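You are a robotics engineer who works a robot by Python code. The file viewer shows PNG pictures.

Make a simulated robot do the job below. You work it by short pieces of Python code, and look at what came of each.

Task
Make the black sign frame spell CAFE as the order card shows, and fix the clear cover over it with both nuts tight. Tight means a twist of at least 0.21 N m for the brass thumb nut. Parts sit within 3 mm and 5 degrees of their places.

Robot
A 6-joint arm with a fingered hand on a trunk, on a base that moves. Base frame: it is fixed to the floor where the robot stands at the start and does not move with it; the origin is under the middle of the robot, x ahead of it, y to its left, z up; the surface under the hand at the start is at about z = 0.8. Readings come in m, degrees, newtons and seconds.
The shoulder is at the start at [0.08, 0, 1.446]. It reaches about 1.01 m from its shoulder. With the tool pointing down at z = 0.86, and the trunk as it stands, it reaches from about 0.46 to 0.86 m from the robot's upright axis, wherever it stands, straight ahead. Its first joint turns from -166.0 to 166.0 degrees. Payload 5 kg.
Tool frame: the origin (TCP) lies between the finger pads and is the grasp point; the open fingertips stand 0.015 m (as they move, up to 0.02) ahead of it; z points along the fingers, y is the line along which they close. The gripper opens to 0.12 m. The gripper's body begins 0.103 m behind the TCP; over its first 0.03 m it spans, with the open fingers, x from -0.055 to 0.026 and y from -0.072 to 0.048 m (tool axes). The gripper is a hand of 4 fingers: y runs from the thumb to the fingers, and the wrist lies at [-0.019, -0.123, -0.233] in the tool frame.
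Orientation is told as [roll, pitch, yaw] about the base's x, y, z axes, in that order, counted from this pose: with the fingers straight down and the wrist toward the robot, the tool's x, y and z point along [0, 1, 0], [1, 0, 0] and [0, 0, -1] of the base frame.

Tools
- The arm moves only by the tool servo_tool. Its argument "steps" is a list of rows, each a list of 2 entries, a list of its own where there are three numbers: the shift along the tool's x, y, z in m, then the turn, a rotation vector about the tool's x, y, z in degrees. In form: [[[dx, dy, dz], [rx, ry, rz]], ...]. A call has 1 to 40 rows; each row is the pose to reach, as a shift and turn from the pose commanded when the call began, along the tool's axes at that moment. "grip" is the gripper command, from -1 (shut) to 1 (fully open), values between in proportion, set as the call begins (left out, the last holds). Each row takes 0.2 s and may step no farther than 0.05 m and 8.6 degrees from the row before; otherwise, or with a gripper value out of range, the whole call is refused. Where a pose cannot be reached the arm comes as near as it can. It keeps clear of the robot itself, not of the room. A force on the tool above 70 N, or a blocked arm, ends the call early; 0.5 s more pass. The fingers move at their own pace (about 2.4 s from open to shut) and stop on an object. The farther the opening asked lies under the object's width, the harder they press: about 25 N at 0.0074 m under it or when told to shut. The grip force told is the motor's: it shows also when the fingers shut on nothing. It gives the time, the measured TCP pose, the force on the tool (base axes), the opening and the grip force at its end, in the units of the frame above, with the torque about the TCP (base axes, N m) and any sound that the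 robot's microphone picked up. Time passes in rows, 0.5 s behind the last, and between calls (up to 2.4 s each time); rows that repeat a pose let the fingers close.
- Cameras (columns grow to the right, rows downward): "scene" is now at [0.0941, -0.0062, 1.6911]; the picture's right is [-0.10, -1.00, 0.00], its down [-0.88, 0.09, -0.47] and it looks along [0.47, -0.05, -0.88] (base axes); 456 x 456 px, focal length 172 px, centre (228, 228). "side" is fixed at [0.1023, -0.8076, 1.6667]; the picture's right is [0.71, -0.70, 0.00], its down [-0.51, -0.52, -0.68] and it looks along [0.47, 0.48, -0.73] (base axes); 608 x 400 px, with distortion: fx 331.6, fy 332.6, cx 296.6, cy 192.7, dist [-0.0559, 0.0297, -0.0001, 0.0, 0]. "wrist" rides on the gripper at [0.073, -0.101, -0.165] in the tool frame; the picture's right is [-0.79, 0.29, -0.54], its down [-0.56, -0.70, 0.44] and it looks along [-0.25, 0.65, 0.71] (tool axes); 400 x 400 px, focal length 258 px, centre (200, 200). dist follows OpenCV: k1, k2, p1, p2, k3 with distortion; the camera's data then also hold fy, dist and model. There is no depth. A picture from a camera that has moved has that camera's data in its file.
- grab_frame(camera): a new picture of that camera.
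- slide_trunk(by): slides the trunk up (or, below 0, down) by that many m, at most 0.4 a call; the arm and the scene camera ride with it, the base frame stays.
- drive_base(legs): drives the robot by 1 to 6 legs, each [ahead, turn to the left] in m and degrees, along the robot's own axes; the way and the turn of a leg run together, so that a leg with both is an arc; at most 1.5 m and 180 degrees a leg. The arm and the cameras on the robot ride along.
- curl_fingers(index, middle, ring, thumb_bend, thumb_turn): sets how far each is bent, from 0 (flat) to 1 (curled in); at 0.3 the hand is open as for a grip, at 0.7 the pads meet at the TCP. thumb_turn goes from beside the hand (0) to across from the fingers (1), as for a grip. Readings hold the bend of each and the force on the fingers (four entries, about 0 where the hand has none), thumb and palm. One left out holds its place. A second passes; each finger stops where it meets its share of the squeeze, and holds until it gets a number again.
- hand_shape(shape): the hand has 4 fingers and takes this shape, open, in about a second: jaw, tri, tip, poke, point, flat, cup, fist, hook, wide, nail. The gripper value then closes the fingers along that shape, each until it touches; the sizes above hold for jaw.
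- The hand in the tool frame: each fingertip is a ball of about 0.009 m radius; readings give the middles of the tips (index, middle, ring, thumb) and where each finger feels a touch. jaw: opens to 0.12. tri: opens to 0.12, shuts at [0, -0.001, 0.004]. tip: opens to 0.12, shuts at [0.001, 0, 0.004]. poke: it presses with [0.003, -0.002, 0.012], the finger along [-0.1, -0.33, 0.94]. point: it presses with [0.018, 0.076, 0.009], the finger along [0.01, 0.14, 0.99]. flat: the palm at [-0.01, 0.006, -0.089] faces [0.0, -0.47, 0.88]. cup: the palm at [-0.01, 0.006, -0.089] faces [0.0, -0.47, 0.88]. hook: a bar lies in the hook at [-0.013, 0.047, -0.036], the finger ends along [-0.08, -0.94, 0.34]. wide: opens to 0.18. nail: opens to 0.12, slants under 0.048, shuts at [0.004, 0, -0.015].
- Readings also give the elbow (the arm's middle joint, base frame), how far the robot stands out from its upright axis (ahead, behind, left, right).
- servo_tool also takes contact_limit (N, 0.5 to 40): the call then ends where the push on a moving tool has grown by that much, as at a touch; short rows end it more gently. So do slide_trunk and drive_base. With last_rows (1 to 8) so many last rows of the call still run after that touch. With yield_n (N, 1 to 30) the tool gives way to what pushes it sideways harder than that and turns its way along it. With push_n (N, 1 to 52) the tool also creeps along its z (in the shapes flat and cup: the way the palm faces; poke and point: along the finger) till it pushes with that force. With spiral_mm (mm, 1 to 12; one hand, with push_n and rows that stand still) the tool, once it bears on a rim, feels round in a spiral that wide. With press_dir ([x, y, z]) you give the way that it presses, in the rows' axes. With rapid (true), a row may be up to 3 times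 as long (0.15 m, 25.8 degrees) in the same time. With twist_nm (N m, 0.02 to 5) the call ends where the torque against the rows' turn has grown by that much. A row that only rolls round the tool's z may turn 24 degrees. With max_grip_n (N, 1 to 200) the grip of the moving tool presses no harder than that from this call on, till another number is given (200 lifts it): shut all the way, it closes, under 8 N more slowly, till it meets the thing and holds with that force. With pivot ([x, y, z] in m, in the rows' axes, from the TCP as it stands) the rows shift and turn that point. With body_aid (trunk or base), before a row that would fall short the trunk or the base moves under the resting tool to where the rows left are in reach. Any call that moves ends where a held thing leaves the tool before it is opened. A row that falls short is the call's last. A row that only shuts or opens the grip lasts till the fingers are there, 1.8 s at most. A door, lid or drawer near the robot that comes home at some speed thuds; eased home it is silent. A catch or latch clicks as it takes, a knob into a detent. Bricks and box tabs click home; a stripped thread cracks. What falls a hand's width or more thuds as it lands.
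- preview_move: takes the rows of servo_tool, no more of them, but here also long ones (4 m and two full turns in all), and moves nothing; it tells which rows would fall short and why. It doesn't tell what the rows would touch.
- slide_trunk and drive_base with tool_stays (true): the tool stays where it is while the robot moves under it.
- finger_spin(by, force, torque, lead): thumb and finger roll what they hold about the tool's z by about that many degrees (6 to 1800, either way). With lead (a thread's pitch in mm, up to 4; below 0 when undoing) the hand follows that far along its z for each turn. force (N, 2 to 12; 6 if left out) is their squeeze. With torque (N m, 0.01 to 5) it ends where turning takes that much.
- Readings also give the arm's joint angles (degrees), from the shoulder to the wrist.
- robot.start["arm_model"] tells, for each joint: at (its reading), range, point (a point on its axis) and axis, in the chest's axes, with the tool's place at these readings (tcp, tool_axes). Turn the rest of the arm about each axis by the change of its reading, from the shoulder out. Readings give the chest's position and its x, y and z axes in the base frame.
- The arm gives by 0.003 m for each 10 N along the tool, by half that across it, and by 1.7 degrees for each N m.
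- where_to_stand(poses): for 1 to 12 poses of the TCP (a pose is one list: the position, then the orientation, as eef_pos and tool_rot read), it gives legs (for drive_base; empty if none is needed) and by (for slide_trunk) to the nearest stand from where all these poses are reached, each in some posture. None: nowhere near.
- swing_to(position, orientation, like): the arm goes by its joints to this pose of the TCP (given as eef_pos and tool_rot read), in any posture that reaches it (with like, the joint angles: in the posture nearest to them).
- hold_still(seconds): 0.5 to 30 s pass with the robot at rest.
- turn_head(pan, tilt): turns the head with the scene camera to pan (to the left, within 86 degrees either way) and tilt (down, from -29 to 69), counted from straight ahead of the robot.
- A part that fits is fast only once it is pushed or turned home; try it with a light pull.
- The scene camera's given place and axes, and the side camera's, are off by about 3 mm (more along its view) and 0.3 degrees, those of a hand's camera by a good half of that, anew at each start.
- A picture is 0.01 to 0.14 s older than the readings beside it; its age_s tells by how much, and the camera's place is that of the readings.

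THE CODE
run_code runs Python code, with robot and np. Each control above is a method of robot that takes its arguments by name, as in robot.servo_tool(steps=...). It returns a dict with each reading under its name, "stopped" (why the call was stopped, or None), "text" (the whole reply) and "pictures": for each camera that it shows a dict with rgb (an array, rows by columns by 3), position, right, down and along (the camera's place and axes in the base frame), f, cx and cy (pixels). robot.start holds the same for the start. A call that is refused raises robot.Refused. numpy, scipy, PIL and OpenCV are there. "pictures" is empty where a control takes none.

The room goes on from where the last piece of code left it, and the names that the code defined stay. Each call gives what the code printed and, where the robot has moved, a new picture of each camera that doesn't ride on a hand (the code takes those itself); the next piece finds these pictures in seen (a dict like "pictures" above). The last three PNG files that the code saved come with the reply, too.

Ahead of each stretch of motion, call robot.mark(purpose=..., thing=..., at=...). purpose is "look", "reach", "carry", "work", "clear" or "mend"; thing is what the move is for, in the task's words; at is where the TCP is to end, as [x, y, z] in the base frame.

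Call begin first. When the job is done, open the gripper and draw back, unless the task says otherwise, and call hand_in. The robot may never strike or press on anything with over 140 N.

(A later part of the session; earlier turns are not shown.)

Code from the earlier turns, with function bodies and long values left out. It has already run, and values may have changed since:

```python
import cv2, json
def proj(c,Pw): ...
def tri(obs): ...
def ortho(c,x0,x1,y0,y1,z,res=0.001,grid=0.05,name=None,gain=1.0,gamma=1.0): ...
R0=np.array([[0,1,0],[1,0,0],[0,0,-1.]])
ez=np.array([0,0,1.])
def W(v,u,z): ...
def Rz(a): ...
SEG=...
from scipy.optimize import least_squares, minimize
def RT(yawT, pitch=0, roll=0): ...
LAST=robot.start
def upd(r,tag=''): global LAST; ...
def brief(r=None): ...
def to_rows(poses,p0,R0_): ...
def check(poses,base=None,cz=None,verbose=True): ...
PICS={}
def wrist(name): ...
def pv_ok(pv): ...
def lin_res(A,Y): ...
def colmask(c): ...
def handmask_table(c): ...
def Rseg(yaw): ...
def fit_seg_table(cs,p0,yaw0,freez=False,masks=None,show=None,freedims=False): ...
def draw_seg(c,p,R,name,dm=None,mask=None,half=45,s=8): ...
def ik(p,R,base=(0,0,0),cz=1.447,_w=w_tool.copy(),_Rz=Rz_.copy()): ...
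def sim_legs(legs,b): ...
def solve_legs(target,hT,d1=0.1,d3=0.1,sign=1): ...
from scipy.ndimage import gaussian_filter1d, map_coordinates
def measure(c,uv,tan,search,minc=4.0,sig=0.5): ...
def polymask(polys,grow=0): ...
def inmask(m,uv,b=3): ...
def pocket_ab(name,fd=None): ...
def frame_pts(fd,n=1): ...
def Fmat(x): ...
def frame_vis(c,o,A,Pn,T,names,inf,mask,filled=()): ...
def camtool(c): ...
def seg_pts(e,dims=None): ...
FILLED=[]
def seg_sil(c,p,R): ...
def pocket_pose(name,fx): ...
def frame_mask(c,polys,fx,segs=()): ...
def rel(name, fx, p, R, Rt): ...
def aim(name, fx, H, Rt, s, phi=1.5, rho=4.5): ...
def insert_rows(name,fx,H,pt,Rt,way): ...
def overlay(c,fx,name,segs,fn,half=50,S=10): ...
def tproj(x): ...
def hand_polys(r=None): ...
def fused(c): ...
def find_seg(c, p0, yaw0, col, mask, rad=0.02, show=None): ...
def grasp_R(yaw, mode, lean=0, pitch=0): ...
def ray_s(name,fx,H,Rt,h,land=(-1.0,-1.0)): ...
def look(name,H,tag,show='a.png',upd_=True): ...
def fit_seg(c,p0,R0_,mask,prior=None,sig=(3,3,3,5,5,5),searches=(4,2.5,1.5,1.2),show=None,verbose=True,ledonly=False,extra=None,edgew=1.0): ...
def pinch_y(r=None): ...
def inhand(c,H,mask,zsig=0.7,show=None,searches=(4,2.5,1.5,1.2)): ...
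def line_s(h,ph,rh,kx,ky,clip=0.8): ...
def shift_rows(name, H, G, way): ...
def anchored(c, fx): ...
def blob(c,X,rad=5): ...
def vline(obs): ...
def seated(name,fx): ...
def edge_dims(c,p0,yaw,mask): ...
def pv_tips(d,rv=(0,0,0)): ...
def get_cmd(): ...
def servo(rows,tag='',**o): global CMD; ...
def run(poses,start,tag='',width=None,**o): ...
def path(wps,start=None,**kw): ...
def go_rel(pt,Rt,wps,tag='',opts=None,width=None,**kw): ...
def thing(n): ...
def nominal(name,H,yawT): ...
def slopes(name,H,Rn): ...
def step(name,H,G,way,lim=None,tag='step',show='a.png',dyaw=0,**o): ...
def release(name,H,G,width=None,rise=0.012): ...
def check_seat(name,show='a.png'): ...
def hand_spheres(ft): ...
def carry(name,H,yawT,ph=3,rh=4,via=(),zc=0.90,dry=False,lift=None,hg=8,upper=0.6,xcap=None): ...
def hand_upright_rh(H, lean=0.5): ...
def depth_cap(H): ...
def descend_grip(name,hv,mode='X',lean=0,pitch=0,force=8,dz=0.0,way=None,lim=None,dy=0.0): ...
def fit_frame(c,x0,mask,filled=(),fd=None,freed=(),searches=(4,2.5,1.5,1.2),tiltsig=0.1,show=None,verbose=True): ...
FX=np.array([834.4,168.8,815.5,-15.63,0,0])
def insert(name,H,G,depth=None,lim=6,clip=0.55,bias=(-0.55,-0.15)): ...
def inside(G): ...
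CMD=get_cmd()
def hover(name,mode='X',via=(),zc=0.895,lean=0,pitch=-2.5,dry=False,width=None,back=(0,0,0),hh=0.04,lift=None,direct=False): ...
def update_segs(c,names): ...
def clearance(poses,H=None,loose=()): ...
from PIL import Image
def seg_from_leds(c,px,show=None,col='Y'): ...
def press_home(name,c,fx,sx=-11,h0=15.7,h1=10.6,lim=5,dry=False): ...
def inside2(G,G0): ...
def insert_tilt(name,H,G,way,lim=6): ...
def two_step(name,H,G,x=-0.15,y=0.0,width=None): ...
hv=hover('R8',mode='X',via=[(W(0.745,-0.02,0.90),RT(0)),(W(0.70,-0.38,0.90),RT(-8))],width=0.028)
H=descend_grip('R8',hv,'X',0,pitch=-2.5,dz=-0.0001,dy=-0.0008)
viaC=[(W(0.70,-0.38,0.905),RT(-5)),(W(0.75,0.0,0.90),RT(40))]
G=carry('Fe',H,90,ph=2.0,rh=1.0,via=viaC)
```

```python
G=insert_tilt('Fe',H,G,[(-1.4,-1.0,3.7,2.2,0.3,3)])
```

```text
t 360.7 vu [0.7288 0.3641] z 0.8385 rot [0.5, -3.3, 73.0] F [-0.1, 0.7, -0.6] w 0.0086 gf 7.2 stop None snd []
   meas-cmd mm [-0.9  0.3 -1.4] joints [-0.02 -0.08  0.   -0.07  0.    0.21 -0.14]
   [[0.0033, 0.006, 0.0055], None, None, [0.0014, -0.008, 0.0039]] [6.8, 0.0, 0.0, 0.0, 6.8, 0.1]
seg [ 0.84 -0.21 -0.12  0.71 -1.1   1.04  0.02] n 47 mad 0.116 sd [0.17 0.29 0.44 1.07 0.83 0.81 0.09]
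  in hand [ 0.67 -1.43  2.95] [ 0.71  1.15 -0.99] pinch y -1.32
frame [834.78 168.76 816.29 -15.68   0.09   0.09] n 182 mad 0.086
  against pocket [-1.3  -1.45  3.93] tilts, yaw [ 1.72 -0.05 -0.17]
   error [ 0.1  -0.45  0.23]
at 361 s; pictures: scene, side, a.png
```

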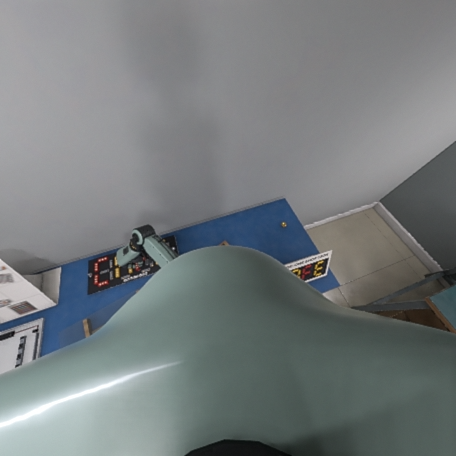

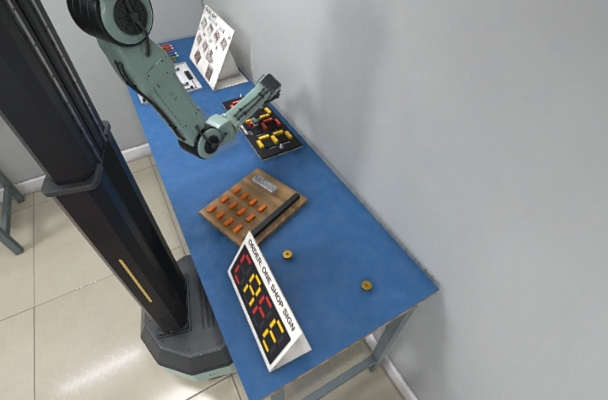

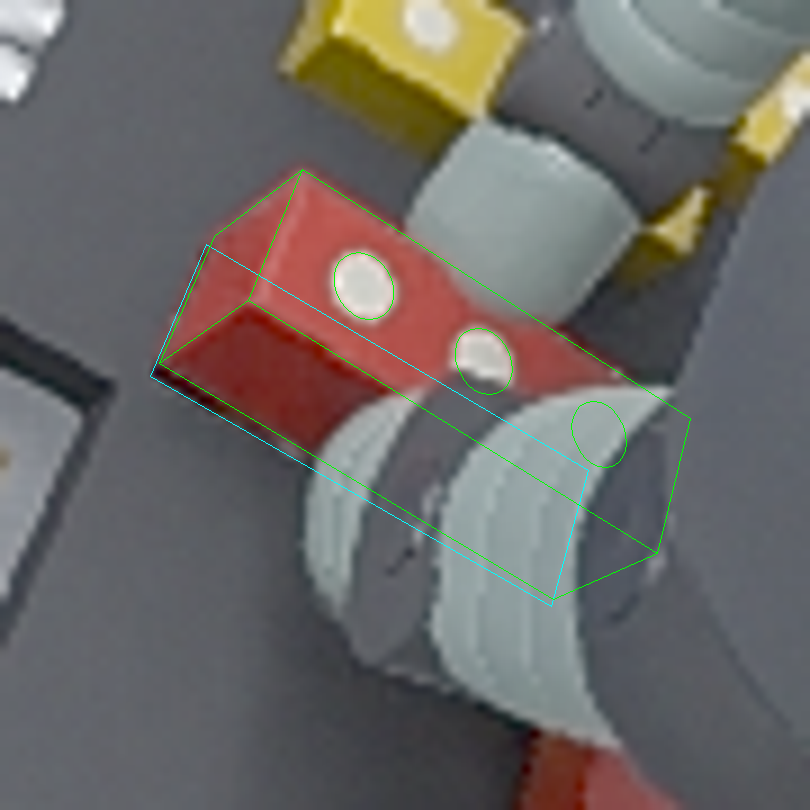

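```python
G0=G;G=step('Fe',H,G,[(-0.45,-0.3,1.6,1),(-0.2,-0.05,-2.0,2)],lim=6,tag='in')
if inside2(G,G0):
    ok=release('Fe',H,G,width=0.0195)
    if ok: SEG.pop('R8',None)
print(FILLED,len(FILLED))
```

```text
t 361.6 vu [0.7319 0.3657] z 0.8337 rot [0.6, -3.3, 73.0] F [-0.3, -0.4, 0.5] w 0.0086 gf 8.0 stop None snd []
   meas-cmd mm [ 1.1 -0.1 -0.3] joints [ 0.07 -0.03  0.   -0.04 -0.   -0.02 -0.07]
   [[0.0026, 0.0057, 0.0047], None, None, [0.0008, -0.008, 0.0041]] [7.0, 0.0, 0.1, 0.0, 7.1, 0.0]
seg [ 0.71 -0.22 -0.23 -2.22 -0.77  0.67  0.03] n 49 mad 0.089 sd [0.18 0.31 0.46 1.11 0.84 0.81 0.08]
  in hand [ 0.53 -1.43  3.06] [-2.23  0.79 -0.63] pinch y -1.39
frame [834.28 169.1  816.2  -15.63   0.13   0.11] n 184 mad 0.086
  against pocket [ 0.33  0.21 -1.22] tilts, yaw [ 1.42 -2.99 -0.57]
   error [0.53 0.26 0.78]
  trailing end height -0.68 tilt grew -0.31
t 363.8 vu [0.7312 0.3635] z 0.8438 rot [0.5, -3.3, 73.0] F [-0.1, -1.0, -0.1] w 0.0168 gf 0.1 stop None snd []
   meas-cmd mm [-0.1 -2.  -2.2] joints [-0.03  0.04  0.   -0.2  -0.07  0.2  -0.16]
   [0.001, 0.0196, 0.0063] [-0.0003, -0.0195, 0.0045]
frame [834.27 168.45 815.84 -15.63   0.12   0.09] n 175 mad 0.094
seg [-0.13  0.07 -0.52  0.27 -0.36 -0.03 -0.01] n 19 mad 0.03 sd [0.17 0.26 0.46 2.65 1.31 0.47 0.08]
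  seated? True offset [-0.13  0.07 -0.52] [ 0.3 -0.4 -0. ]
['Cd', 'Cf', 'Ca', 'Ce', 'Fa', 'Aa', 'Ea', 'Ff', 'Fg', 'Ef', 'Eg', 'Af', 'Ab', 'Ag', 'Ac', 'Ae', 'Ee', 'Ed', 'Fe'] 19
at 364 s; pictures: scene, side, a.png
```

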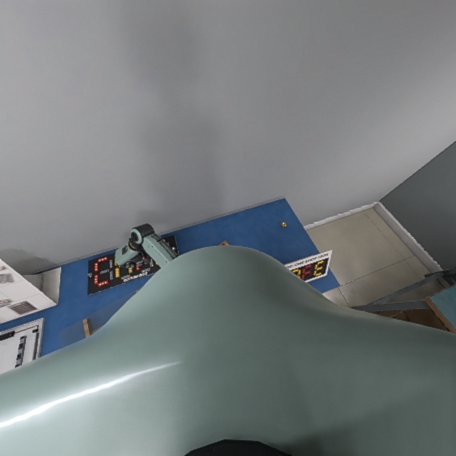

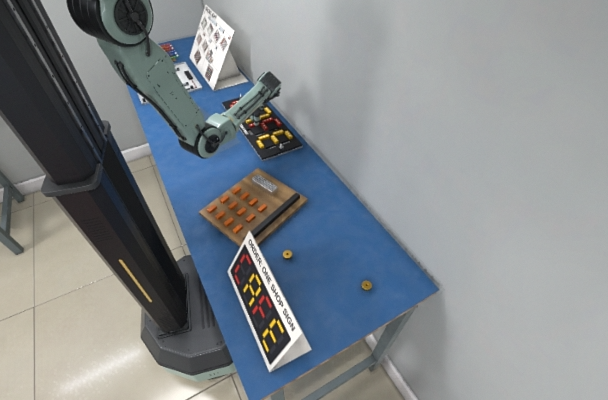

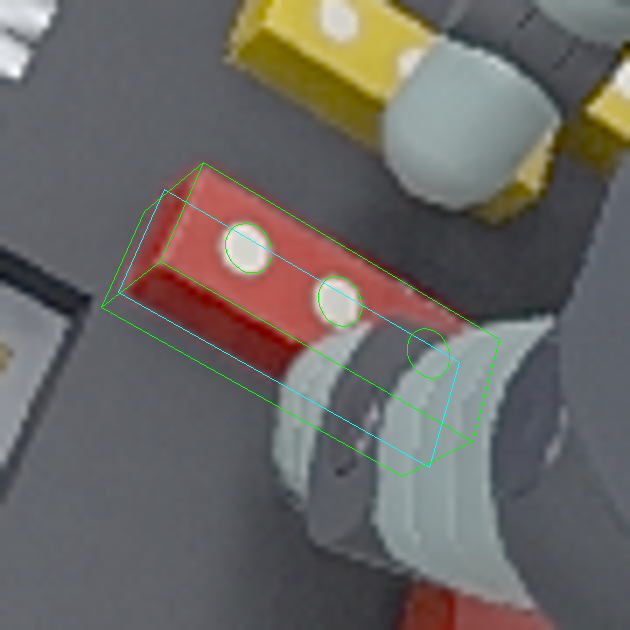

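```python
cc=np.array([0.625,0.325,0.835]);ax=Rz(-3)@[0,1,0];ay=Rz(-3)@[1,0,0]
grid=np.array([cc+ax*a+ay*b for a in np.linspace(-0.23,0.23,13) for b in np.linspace(-0.08,0.08,5)])
hp,ix=hand_polys();m=polymask(hp+[ix],3)
for k,c in PICS.items():
    if c['rgb'].shape[0]!=400 or c['rgb'].shape[1]!=400: continue
    d=(grid-np.array(c['position']))@np.array(c['along']);uv=proj(c,grid);vis=(d>0.02)&~inmask(m,uv,0)
    if vis.sum()>=8: print(k,vis.sum(),np.round(c['position'],3),np.round(d[vis].mean(),3))
```

```text
start_tip 41 [0.373 0.432 1.208] 0.437
hoverR1 34 [0.38  0.474 1.021] 0.296
preR1 31 [0.38  0.474 0.982] 0.274
gripR1 31 [0.38  0.474 0.982] 0.274
liftR1 35 [0.383 0.473 1.09 ] 0.344
hoverR2 38 [0.339 0.286 1.024] 0.314
preR2 32 [0.338 0.285 0.984] 0.291
gripR2 32 [0.338 0.285 0.984] 0.291
hoverR4 26 [0.295 0.17  1.022] 0.316
preR4 19 [0.295 0.17  0.984] 0.297
gripR4 19 [0.295 0.171 0.984] 0.297
gateCe 8 [0.948 0.415 1.013] 0.287
in4Ce 9 [0.942 0.414 1.006] 0.316
seatCe 8 [0.94  0.414 1.016] 0.285
hoverR3 14 [0.455 0.167 1.027] 0.224
preR3 14 [0.452 0.165 0.983] 0.192
gripR3 14 [0.452 0.166 0.983] 0.193
hoverY11 12 [0.535 0.141 1.025] 0.19
preY11 12 [0.535 0.137 0.985] 0.159
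gripY11 12 [0.535 0.137 0.985] 0.159
gateAc 20 [0.707 0.12  1.007] 0.246
inAc 16 [0.713 0.122 1.   ] 0.231
seatAc 19 [0.715 0.122 1.013] 0.25
gateAe 16 [0.728 0.18  1.008] 0.239
inAe 12 [0.725 0.185 0.995] 0.227
step11Ae 12 [0.724 0.184 0.996] 0.228
step12Ae 12 [0.724 0.184 0.996] 0.228
step13Ae 12 [0.724 0.183 0.993] 0.227
seatAe 13 [0.724 0.183 1.005] 0.238
gateEe 32 [ 0.666 -0.023  0.999] 0.292
inEe 26 [ 0.674 -0.023  0.992] 0.271
step14Ee 28 [ 0.672 -0.022  0.992] 0.282
step15Ee 28 [ 0.672 -0.022  0.992] 0.282
seatEe 33 [ 0.67  -0.021  1.003] 0.295
gateFe 27 [0.697 0.075 1.002] 0.262
inFe 24 [0.7   0.074 0.999] 0.26
in18Fe 23 [0.701 0.074 0.993] 0.255
seatFe 25 [0.702 0.074 1.004] 0.267
at 364 s; pictures: none, as the robot has not moved
```

```python
def show(k,fn,S=3,gamma=0.8,box=None):
    c=PICS[k] if isinstance(k,str) else k;im=(255*(c['rgb']/255.)**gamma).astype(np.uint8);I=Image.fromarray(im)
    if box: I=I.crop(box)
    I.resize((I.width*S,I.height*S),Image.BICUBIC).save(fn)
show('start_tip','a.png');show('hoverR2','b.png');show('seatEe','w.png')
```

```text
at 364 s; pictures: a.png, b.png, w.png
```

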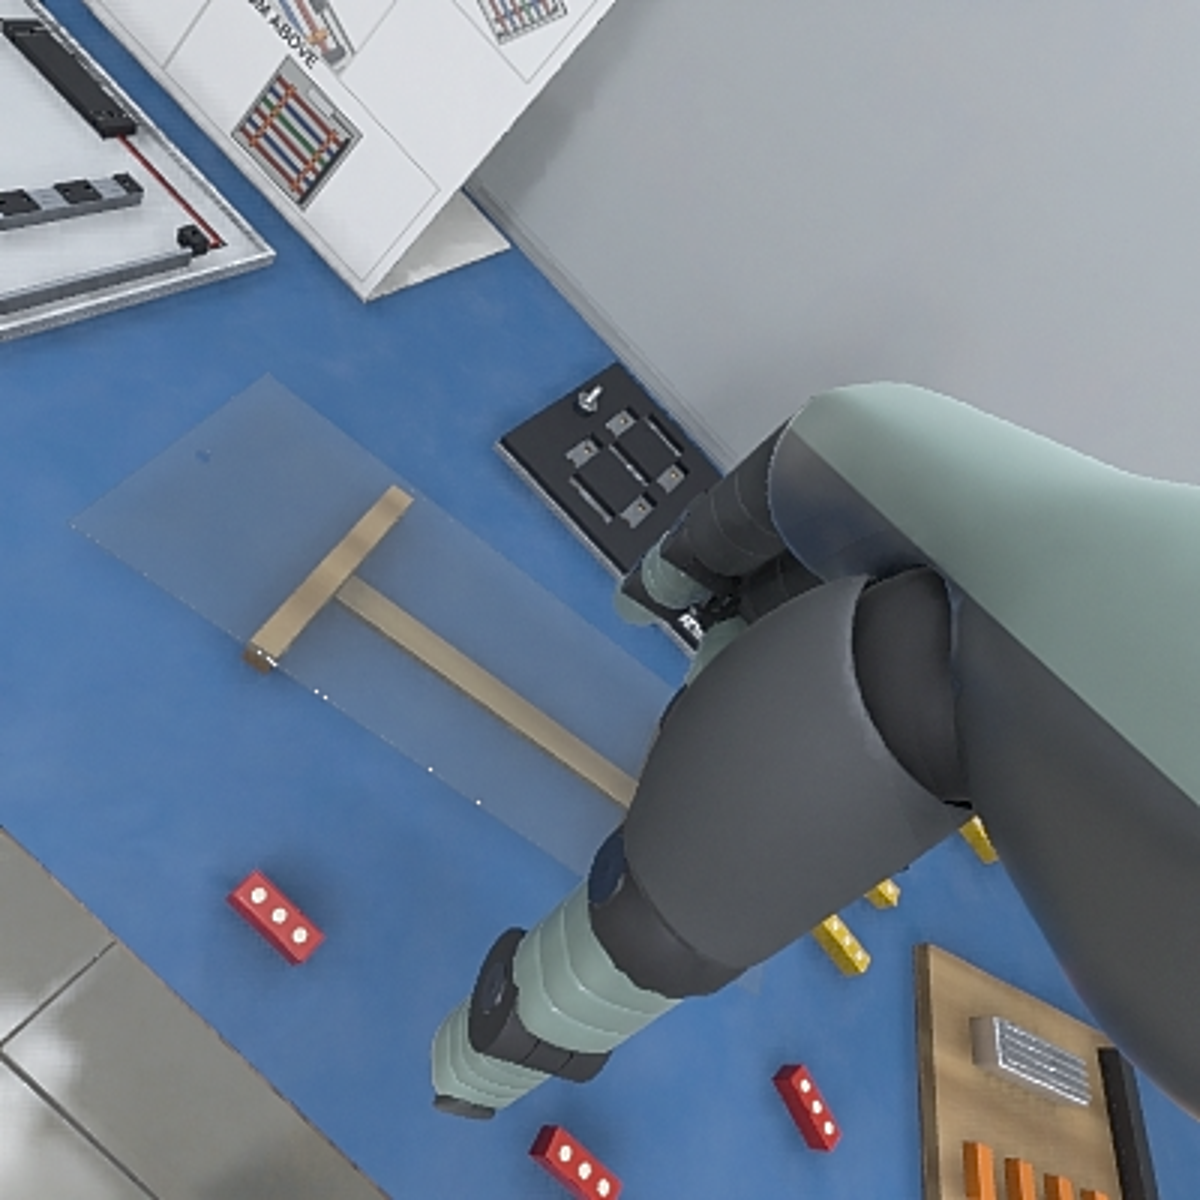

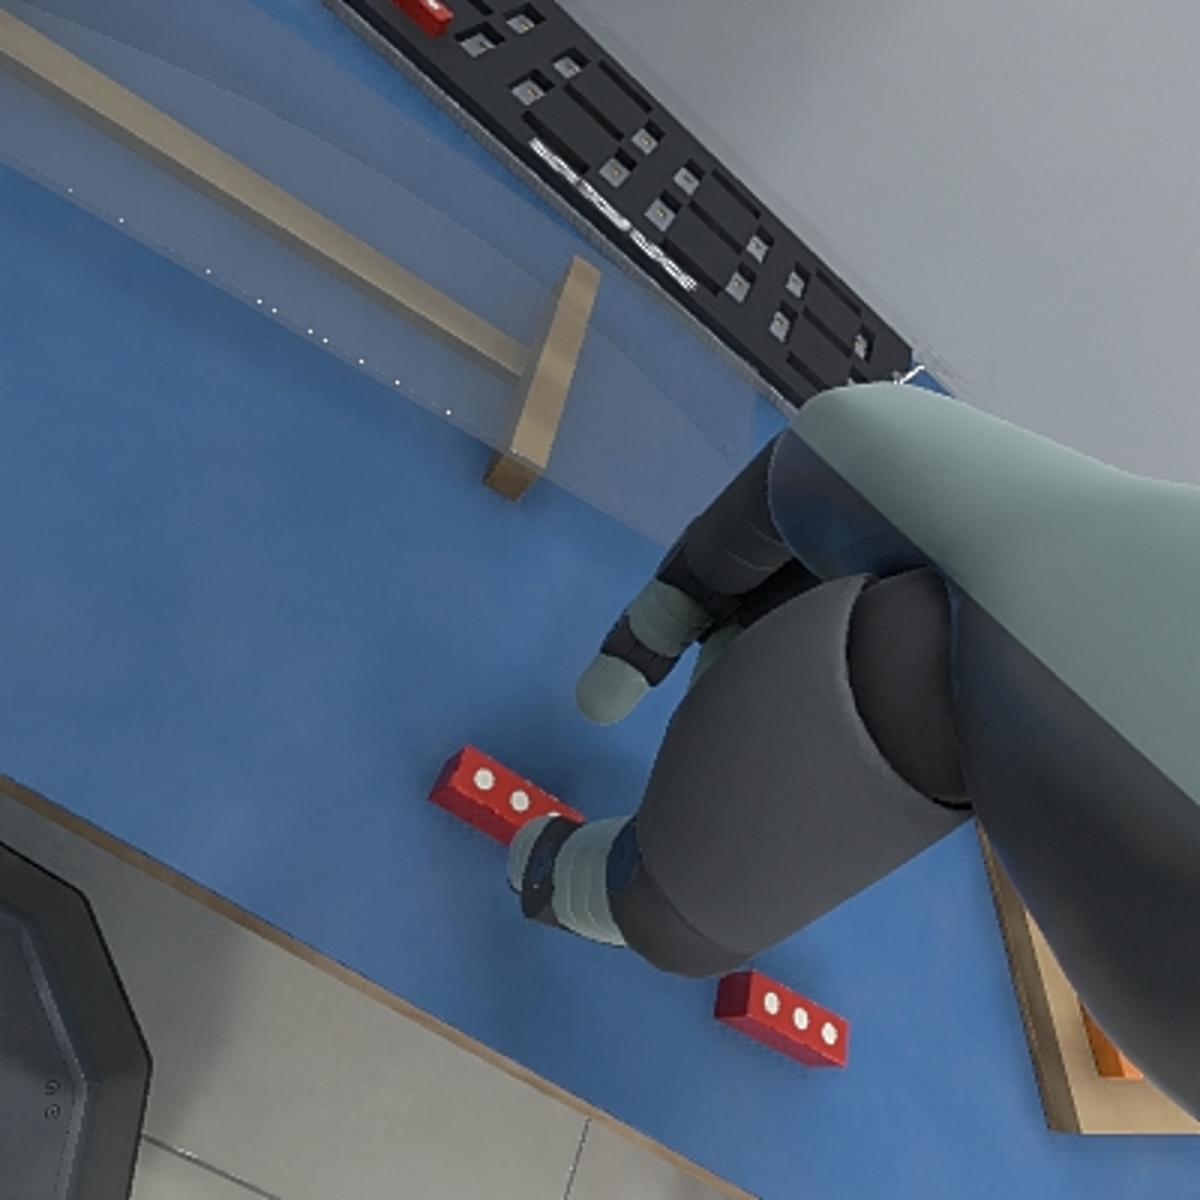

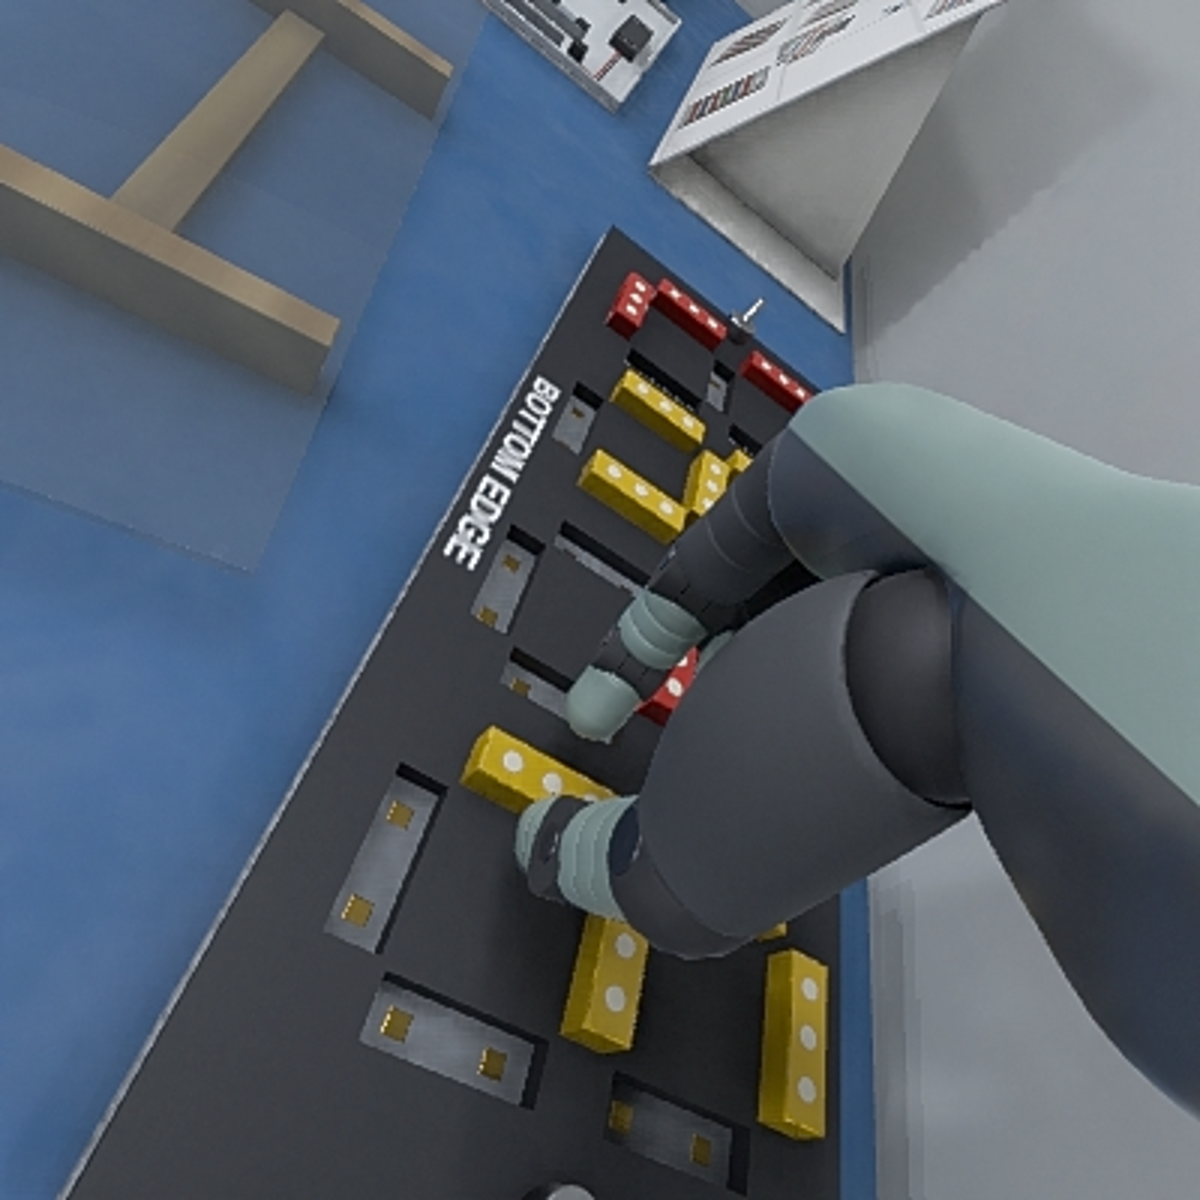

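```python
print(tri([(PICS['start_tip'],268/3,373/3),(PICS['gateAe'],358/3,65/3)]))
print(tri([(PICS['seatEe'],250/3,572/3),(PICS['hoverR2'],757/3,385/3)]))
def enh(im,lo=None,hi=None):
    g=im.astype(np.float32);r=g[...,0];v=r[(g[...,2]>g[...,0]+15)];lo=np.percentile(v,1) if lo is None else lo;hi=np.percentile(v,99.5) if hi is None else hi
    return np.clip((r-lo)/(hi-lo)*255,0,255).astype(np.uint8)
ims=[]
for k in ['start_tip','liftR1','hoverR1','hoverR2','hoverR4','hoverR3','hoverY11','seatEe','seatFe','seatAc']:
    im=ortho(PICS[k],0.50,0.75,0.06,0.60,0.835,res=0.0009);e=enh(im);cv2.putText(e,k,(5,15),0,0.5,255,1);ims.append(e)
Image.fromarray(np.vstack([np.hstack(ims[i:i+2]) for i in range(0,10,2)])).save('a.png')
```

```text
(array([0.7141, 0.5479, 0.829 ]), [0.4153499386808997, 0.5286002664023207])
(array([0.6788, 0.0988, 0.827 ]), [3.2610459835770307, 1.5045444397102068])
at 364 s; pictures: a.png
```

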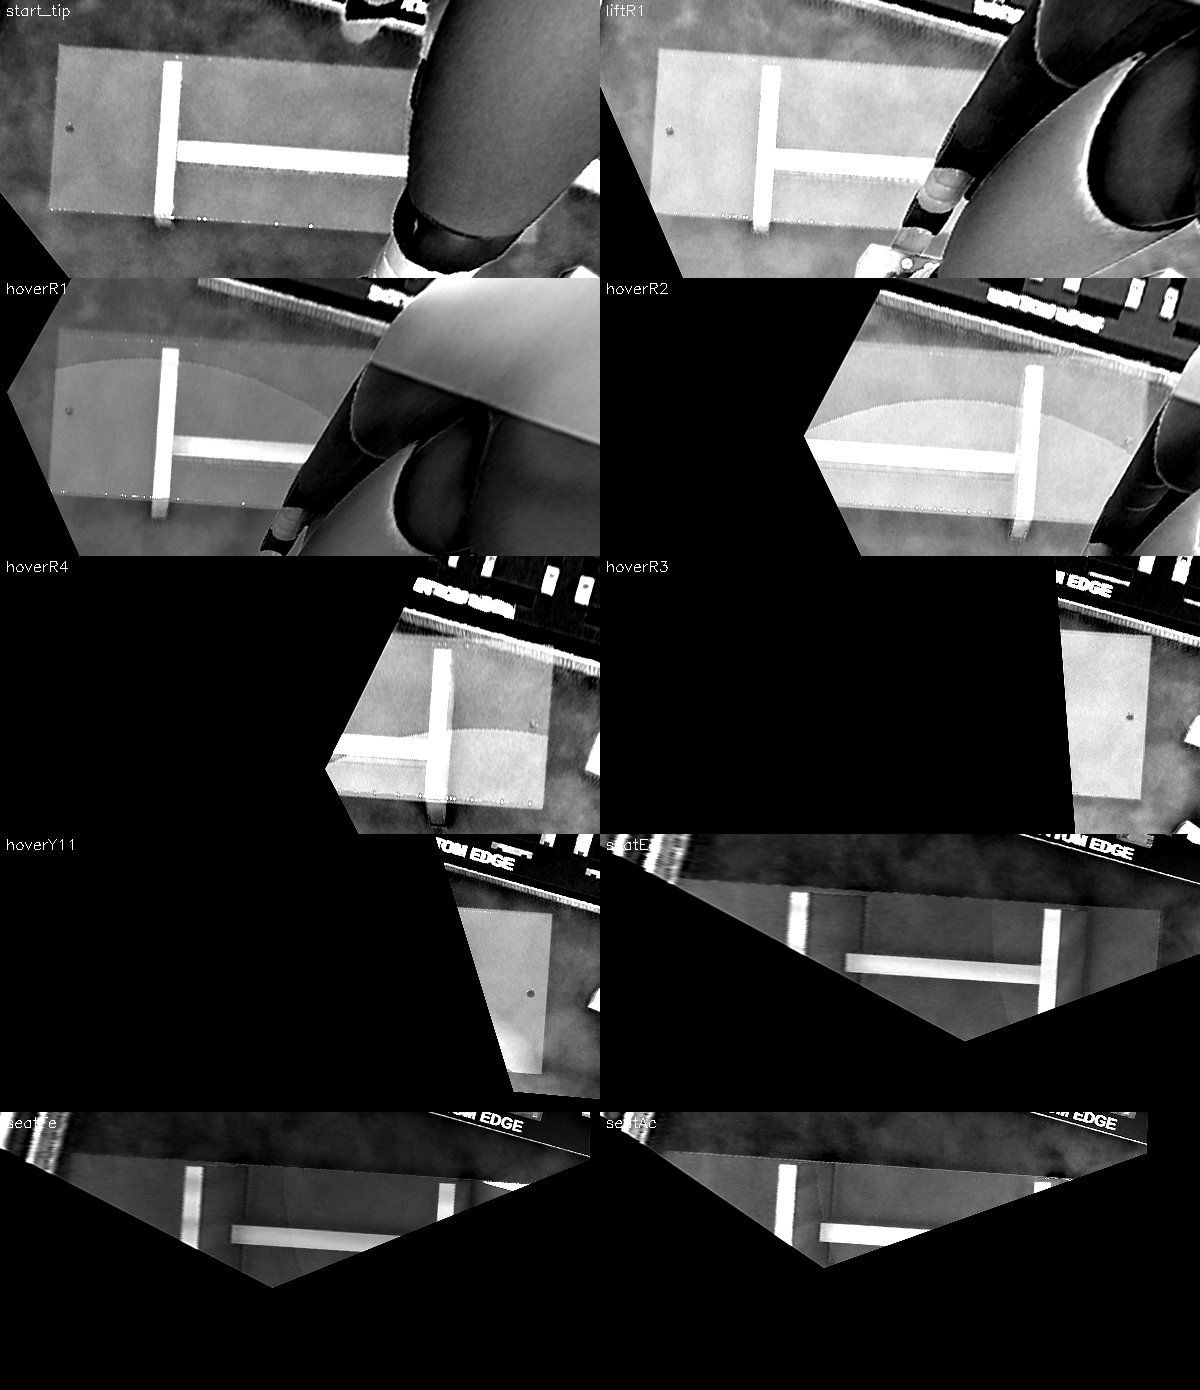

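```python
def redpic(c):
    if '_r' not in c:
        d=dict(c);r=c['rgb'][...,0].astype(np.float32);d['_f']=np.repeat(r[...,None],3,2);c['_r']=d
    return c['_r']
def measure_r(c,uv,tan,search,inward,nt=3,sig=0.7,minc=1.2):
    # signed edge: brighter (red) on the inside of the plate
    f=c['rgb'][...,0].astype(np.float32);n=np.stack([-tan[:,1],tan[:,0]],1);n*=np.sign((n*inward).sum(1))[:,None];st=0.2;offs=np.arange(-search-2,search+2+1e-6,st);pr=[]
    for t in range(-nt,nt+1):
        q=uv[:,None,:]+offs[None,:,None]*n[:,None,:]+t*tan[:,None,:]
        pr.append(cv2.remap(f,(q[...,0]-.5).astype(np.float32),(q[...,1]-.5).astype(np.float32),cv2.INTER_CUBIC,borderMode=cv2.BORDER_REPLICATE))
    prof=np.median(pr,0);g=gaussian_filter1d(prof,sig/st,axis=1,order=1)/st
    ism=np.zeros_like(g,bool);ism[:,1:-1]=(g[:,1:-1]>=g[:,:-2])&(g[:,1:-1]>g[:,2:]);ism&=(np.abs(offs)<=search)[None]&(g>0)
    sc=np.where(ism,np.minimum(g,12)*np.exp(-0.5*(offs/(0.8*search))**2)[None],0);i=np.clip(sc.argmax(1),1,len(offs)-2);k=np.arange(len(uv))
    a,b,d=g[k,i-1],g[k,i],g[k,i+1];off=offs[i]+np.clip(0.5*(a-d)/np.minimum(a-2*b+d,-1e-9),-1,1)*st
    return uv+off[:,None]*n,n,np.where((sc[k,i]>0)&(b>minc),np.minimum(1,b/4.),0)
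def plate_pts(L,Wd,t,campos_local,n=(24,8)):
    # silhouette points in the plate's frame (x across, y along, z up from the top face), tangents, inward directions
    P_=[];T=[];N=[]
    for sx in (1,-1):
        z=-t if sx*(campos_local[0]-sx*Wd/2)>0 else 0
        for y in np.linspace(-0.47,0.47,n[0])*L: P_.append([sx*Wd/2,y,z]);T.append([0,1,0]);N.append([-sx,0,0])
    for sy in (1,-1):
        z=-t if sy*(campos_local[1]-sy*L/2)>0 else 0
        for x in np.linspace(-0.44,0.44,n[1])*Wd: P_.append([x,sy*L/2,z]);T.append([1,0,0]);N.append([0,-sy,0])
    return np.array(P_),np.array(T,float),np.array(N,float)
names=['start_tip','liftR1','hoverR1','preR1','hoverR2','preR2','hoverR4','hoverR3','preR3','hoverY11','preY11','seatEe','gateEe','seatFe','gateFe','seatAc','gateAe','seatAe']
def blueish(c,uv):
    u=np.clip(uv.astype(int),0,399);p=cv2.blur(c['rgb'],(3,3))[u[:,1],u[:,0]].astype(int);return p[:,2]>p[:,0]+18
x=np.array([621,325,829,-3.3,450,150,3.0]);NC=len(names);off=np.zeros((NC,3))
for s in (5,3,2,1.5):
    obs=[]
    for j,k in enumerate(names):
        c=PICS[k];R_=Rz(x[3]);o_=x[:3]/1000+off[j]/1000;Pl,T,N=plate_pts(x[4]/1000,x[5]/1000,x[6]/1000,R_.T@(c['position']-o_));Pw=o_+Pl@R_.T
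        uv=proj(c,Pw);tan=proj(c,Pw+T@R_.T*0.001)-uv;tan/=np.linalg.norm(tan,axis=1)[:,None];inw=proj(c,Pw+N@R_.T*0.001)-uv;inw/=np.linalg.norm(inw,axis=1)[:,None]
        ok=((Pw-c['position'])@c['along']>0.03)&(uv.min(1)>6)&(uv.max(1)<394)
        nn=np.stack([-tan[:,1],tan[:,0]],1)
        for e in (-5,5): ok&=blueish(c,uv+e*nn)
        if ok.sum()==0: continue
        m_,n_,w_=measure_r(c,uv[ok],tan[ok],s,inw[ok]);obs.append((j,c,ok,m_,n_,w_))
    def f(v):
        x_=v[:7];of=v[7:].reshape(-1,3);R_=Rz(x_[3]);r=[]
        for j,c,ok,m_,n_,w_ in obs:
            o_=x_[:3]/1000+of[j]/1000;Pl=plate_pts(x_[4]/1000,x_[5]/1000,x_[6]/1000,Rz(x[3]).T@(c['position']-x[:3]/1000))[0][ok]
            r.append(w_*((proj(c,o_+Pl@R_.T)-m_)*n_).sum(1)/0.4)
        return np.r_[np.concatenate(r),of.ravel()/0.9,(x_[6]-3)/1.5]
    sol=least_squares(f,np.r_[x,off.ravel()],loss='soft_l1');x=sol.x[:7];off=sol.x[7:].reshape(-1,3)
    print(x.round(2),np.median(np.abs(sol.fun)).round(2),[int((o_[5]>0).sum()) for o_ in obs])
print(off.round(1));CV=x.copy()
```

```text
[623.77 328.91 829.91  -3.91 449.26 148.83   4.73] 0.23 [43, 34, 29, 21, 22, 13, 17, 6, 7, 7, 7, 22, 19, 17, 19, 15, 15, 12]
[623.86 329.38 829.77  -3.92 449.1  148.92   4.7 ] 0.27 [43, 34, 33, 22, 21, 15, 16, 12, 12, 10, 13, 19, 20, 18, 19, 16, 15, 14]
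[623.9  329.35 829.64  -3.9  449.13 148.95   4.68] 0.26 [43, 34, 33, 22, 21, 15, 16, 14, 12, 13, 13, 19, 20, 17, 19, 17, 16, 14]
[623.91 329.37 829.75  -3.89 449.17 148.89   4.75] 0.24 [43, 34, 33, 22, 21, 15, 16, 14, 12, 13, 13, 19, 20, 17, 17, 17, 16, 14]
[[ 2.   0.2 -1.9]
 [ 0.7 -0.2 -1.2]
 [-0.5  0.7  0.5]
 [-0.5 -0.6 -0.7]
 [ 0.8  0.1  0.5]
 [ 0.3  0.5 -0.4]
 [-0.3 -1.2 -0.1]
 [ 0.4  1.7  0.7]
 [-0.8 -0.2  0.6]
 [-0.7  1.6  0.2]
 [-1.2 -1.2 -0.2]
 [-1.8 -0.4 -0.3]
 [-1.  -0.8 -0.6]
 [ 0.4  0.2  0.5]
 [ 0.6 -0.  -0. ]
 [ 0.8 -0.  -0.1]
 [ 1.   0.4  1.4]
 [-0.2  0.1  0.2]]
at 364 s; pictures: none, as the robot has not moved
```

```python
def local_ortho(c,o_,R_,xr,yr,res):
    xs=xr[1]-(np.arange(int(round((xr[1]-xr[0])/res)))+.5)*res;ys=yr[1]-(np.arange(int(round((yr[1]-yr[0])/res)))+.5)*res
    X,Y=np.meshgrid(xs,ys,indexing='ij');uv=proj(c,o_+X[...,None]*R_[:,0]+Y[...,None]*R_[:,1])
    return cv2.remap(c['rgb'],(uv[...,0]-.5).astype(np.float32),(uv[...,1]-.5).astype(np.float32),cv2.INTER_CUBIC)
ims=[];R_=Rz(CV[3])
for k,sg in [('hoverY11',-1),('preY11',-1),('gripY11',-1),('preR3',-1),('start_tip',1),('liftR1',1),('hoverR1',1),('preR1',1)]:
    j=names.index(k) if k in names else names.index('preY11');o_=(CV[:3]+off[j])/1000+R_[:,1]*sg*0.21-ez*0.002
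    im=local_ortho(PICS[k],o_,R_,(-0.02,0.02),(-0.02,0.02),0.04/300)[...,0].astype(np.float32);lo,hi=np.percentile(im,[0.5,99]);e=np.clip((im-lo)/(hi-lo)*255,0,255).astype(np.uint8)
    e=np.repeat(e[...,None],3,2).copy();cv2.circle(e,(150,150),30,(0,255,0),1);cv2.putText(e,k,(5,15),0,0.5,(255,0,0),1);ims.append(e)
Image.fromarray(np.vstack([np.hstack(ims[:4]),np.hstack(ims[4:])])).save('a.png')
show('preY11','b.png')
```

```text
at 364 s; pictures: a.png, b.png
```

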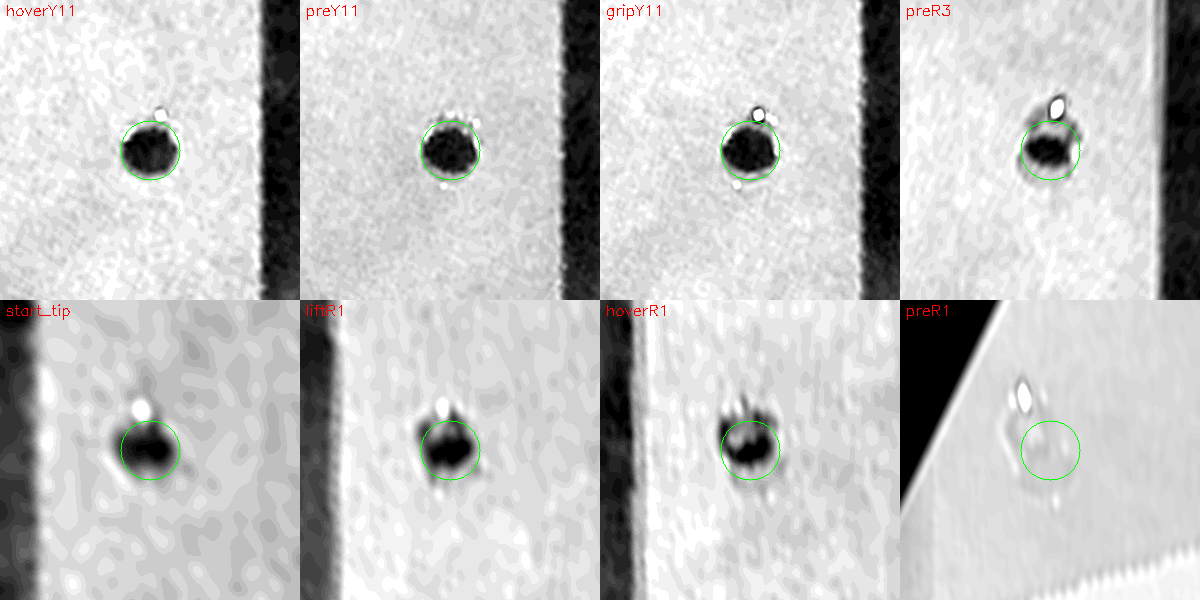

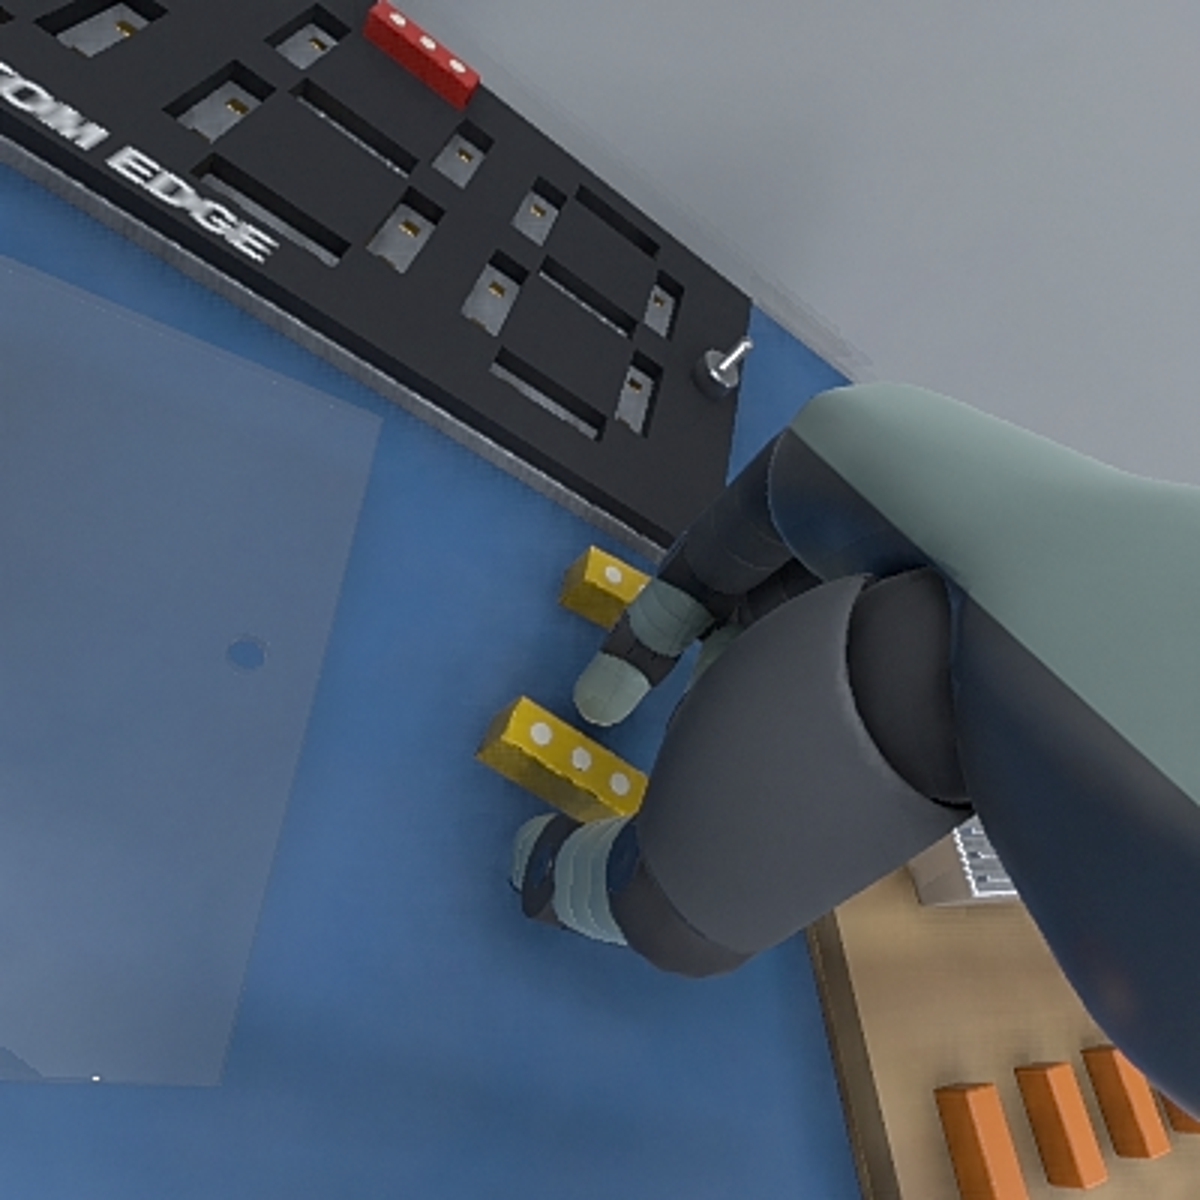

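```python
pc_=CV[:3]/1000;Rc_=Rz(CV[3])@R0
hoverC=np.array([pc_[0],pc_[1],0.875])
p,R=CMD
wps=[(np.array([p[0],p[1],0.895]),R),(hoverC+[0.03,-0.025,0.03],Rz(10)@R0),(hoverC,Rc_)]
poses=path(wps,blend=[0.04,0.05]);check(poses);print(clearance(poses[2:]))
print(robot.preview_move(steps=to_rows(poses,*CMD))['text'][:300])
o,A=Fmat(FX)
check([(np.array([pc_[0],pc_[1],0.815]),Rc_)]);check([(np.array([o[0],o[1],0.815]),Rz(FX[3])@R0)])
print({k:v for k,v in LAST.items() if k not in('pictures','text')})
```

```text
rows 15 j1 -96.0 -41.0 j6max 92.0 j4 89.0 112.0 rho 0.371 0.465 front rho 0.401 dmax 0.589
{'seg': 54.0, 'stud': 178.5, 'wall': 113.8, 'card': 231.6}
every row is in reach
fingertips at the last pose, as now bent (base frame): [[0.643, 0.33, 0.868], [0.619, 0.317, 0.93], [0.613, 0.297, 0.94], [0.604, 0.331, 0.87]]
rows 1 j1 -96.0 -96.0 j6max 84.0 j4 90.0 90.0 rho 0.428 0.428 front rho None dmax 0.584
rows 1 j1 -63.0 -63.0 j6max 72.0 j4 84.0 84.0 rho 0.461 0.461 front rho None dmax 0.609
{'stopped': None, 'time_s': 363.8, 'eef_pos': [0.8011, 0.1584, 0.8438], 'tool_rot': [0.5, -3.3, 73.0], 'force': [-0.1, -1.0, -0.1], 'torque': [-0.02, -0.04, 0.0], 'gripper_width': 0.0168, 'grip_force': 0.1, 'shape': 'tip', 'bend': [0.62, 0.93, 0.95, 0.64, 1.0], 'finger forces': [0.1, 0.1, 0.0, 0.0, 0.1, 0.0], 'fingertips': [[0.001, 0.0196, 0.0063], [-0.0117, -0.0032, -0.055], [-0.0331, -0.0089, -0.066], [-0.0003, -0.0195, 0.0045]], 'joint angles': [-41.4, 12.2, 0.0, 86.7, 35.4, -79.4, -61.5], 'elbow': [0.4473, -0.0486, 1.0554], "joints allow a turn about the tool's z of": [180.0, -120.0], 'trunk travel left (down, up)': [-0.725, 0.115], 'robot x, y, heading': [0.2579, -0.034, -29.2], 'stands out': [0.489, 0.296, 0.488, 0.338], 'chest position': [0.258, -0.0338, 1.4458], 'chest axes':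 [[0.8714, -0.4905, 0.0], [0.4905, 0.8714, -0.0001], [0.0001, 0.0001, 1.0]], 'head pan, tilt': [-5.6, 62.0]}
at 364 s; pictures: scene, side
```

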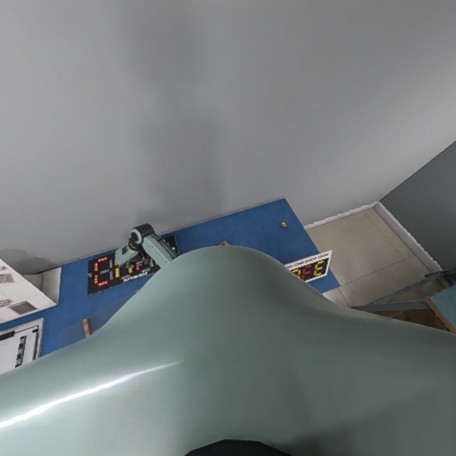

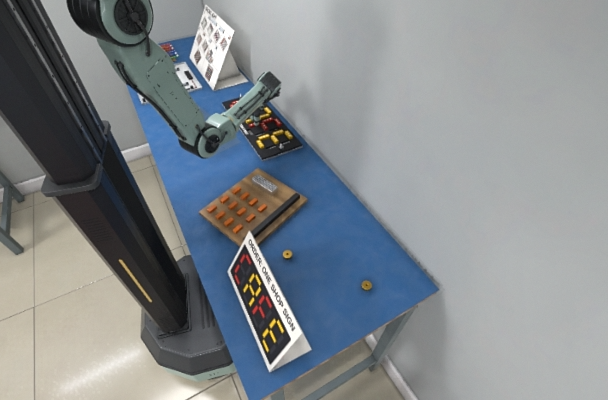

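```python
robot.mark(purpose='reach',thing='clear cover',at=[float(pc_[0]),float(pc_[1]),0.820])
r=run(poses,CMD,'hover cover',grip=1.0)
r=upd(robot.hand_shape(shape='wide'),'wide');brief();print(r['fingertips'],r['bend'],r['gripper_width'])
c=wrist('hoverCover');show('hoverCover','a.png')
```

```text
rows 15 j1 -96.0 -41.0 j6max 92.0 j4 89.0 112.0 rho 0.371 0.465 front rho 0.401 dmax 0.589
t 367.2 vu [0.5146 0.4809] z 0.8735 rot [0.1, -0.3, -4.0] F [0.1, -1.3, 0.2] w 0.1104 gf 0.0 stop None snd []
   meas-cmd mm [-0.9 -0.8 -1.5] joints [-0.12 -0.01  0.   -0.16 -0.21  0.16  0.43]
t 368.5 vu [0.5151 0.4808] z 0.8737 rot [0.1, -0.3, -3.9] F [0.0, -0.4, -0.3] w 0.179 gf 0.1 stop None snd []
[[0.0079, 0.0979, -0.0178], [-0.0147, 0.0965, -0.0166], [-0.0375, 0.0919, -0.0181], [-0.001, -0.0997, -0.0197]] [0.15, 0.17, 0.18, 0.0, 1.0] 0.179
at 369 s; pictures: scene, side, a.png
```

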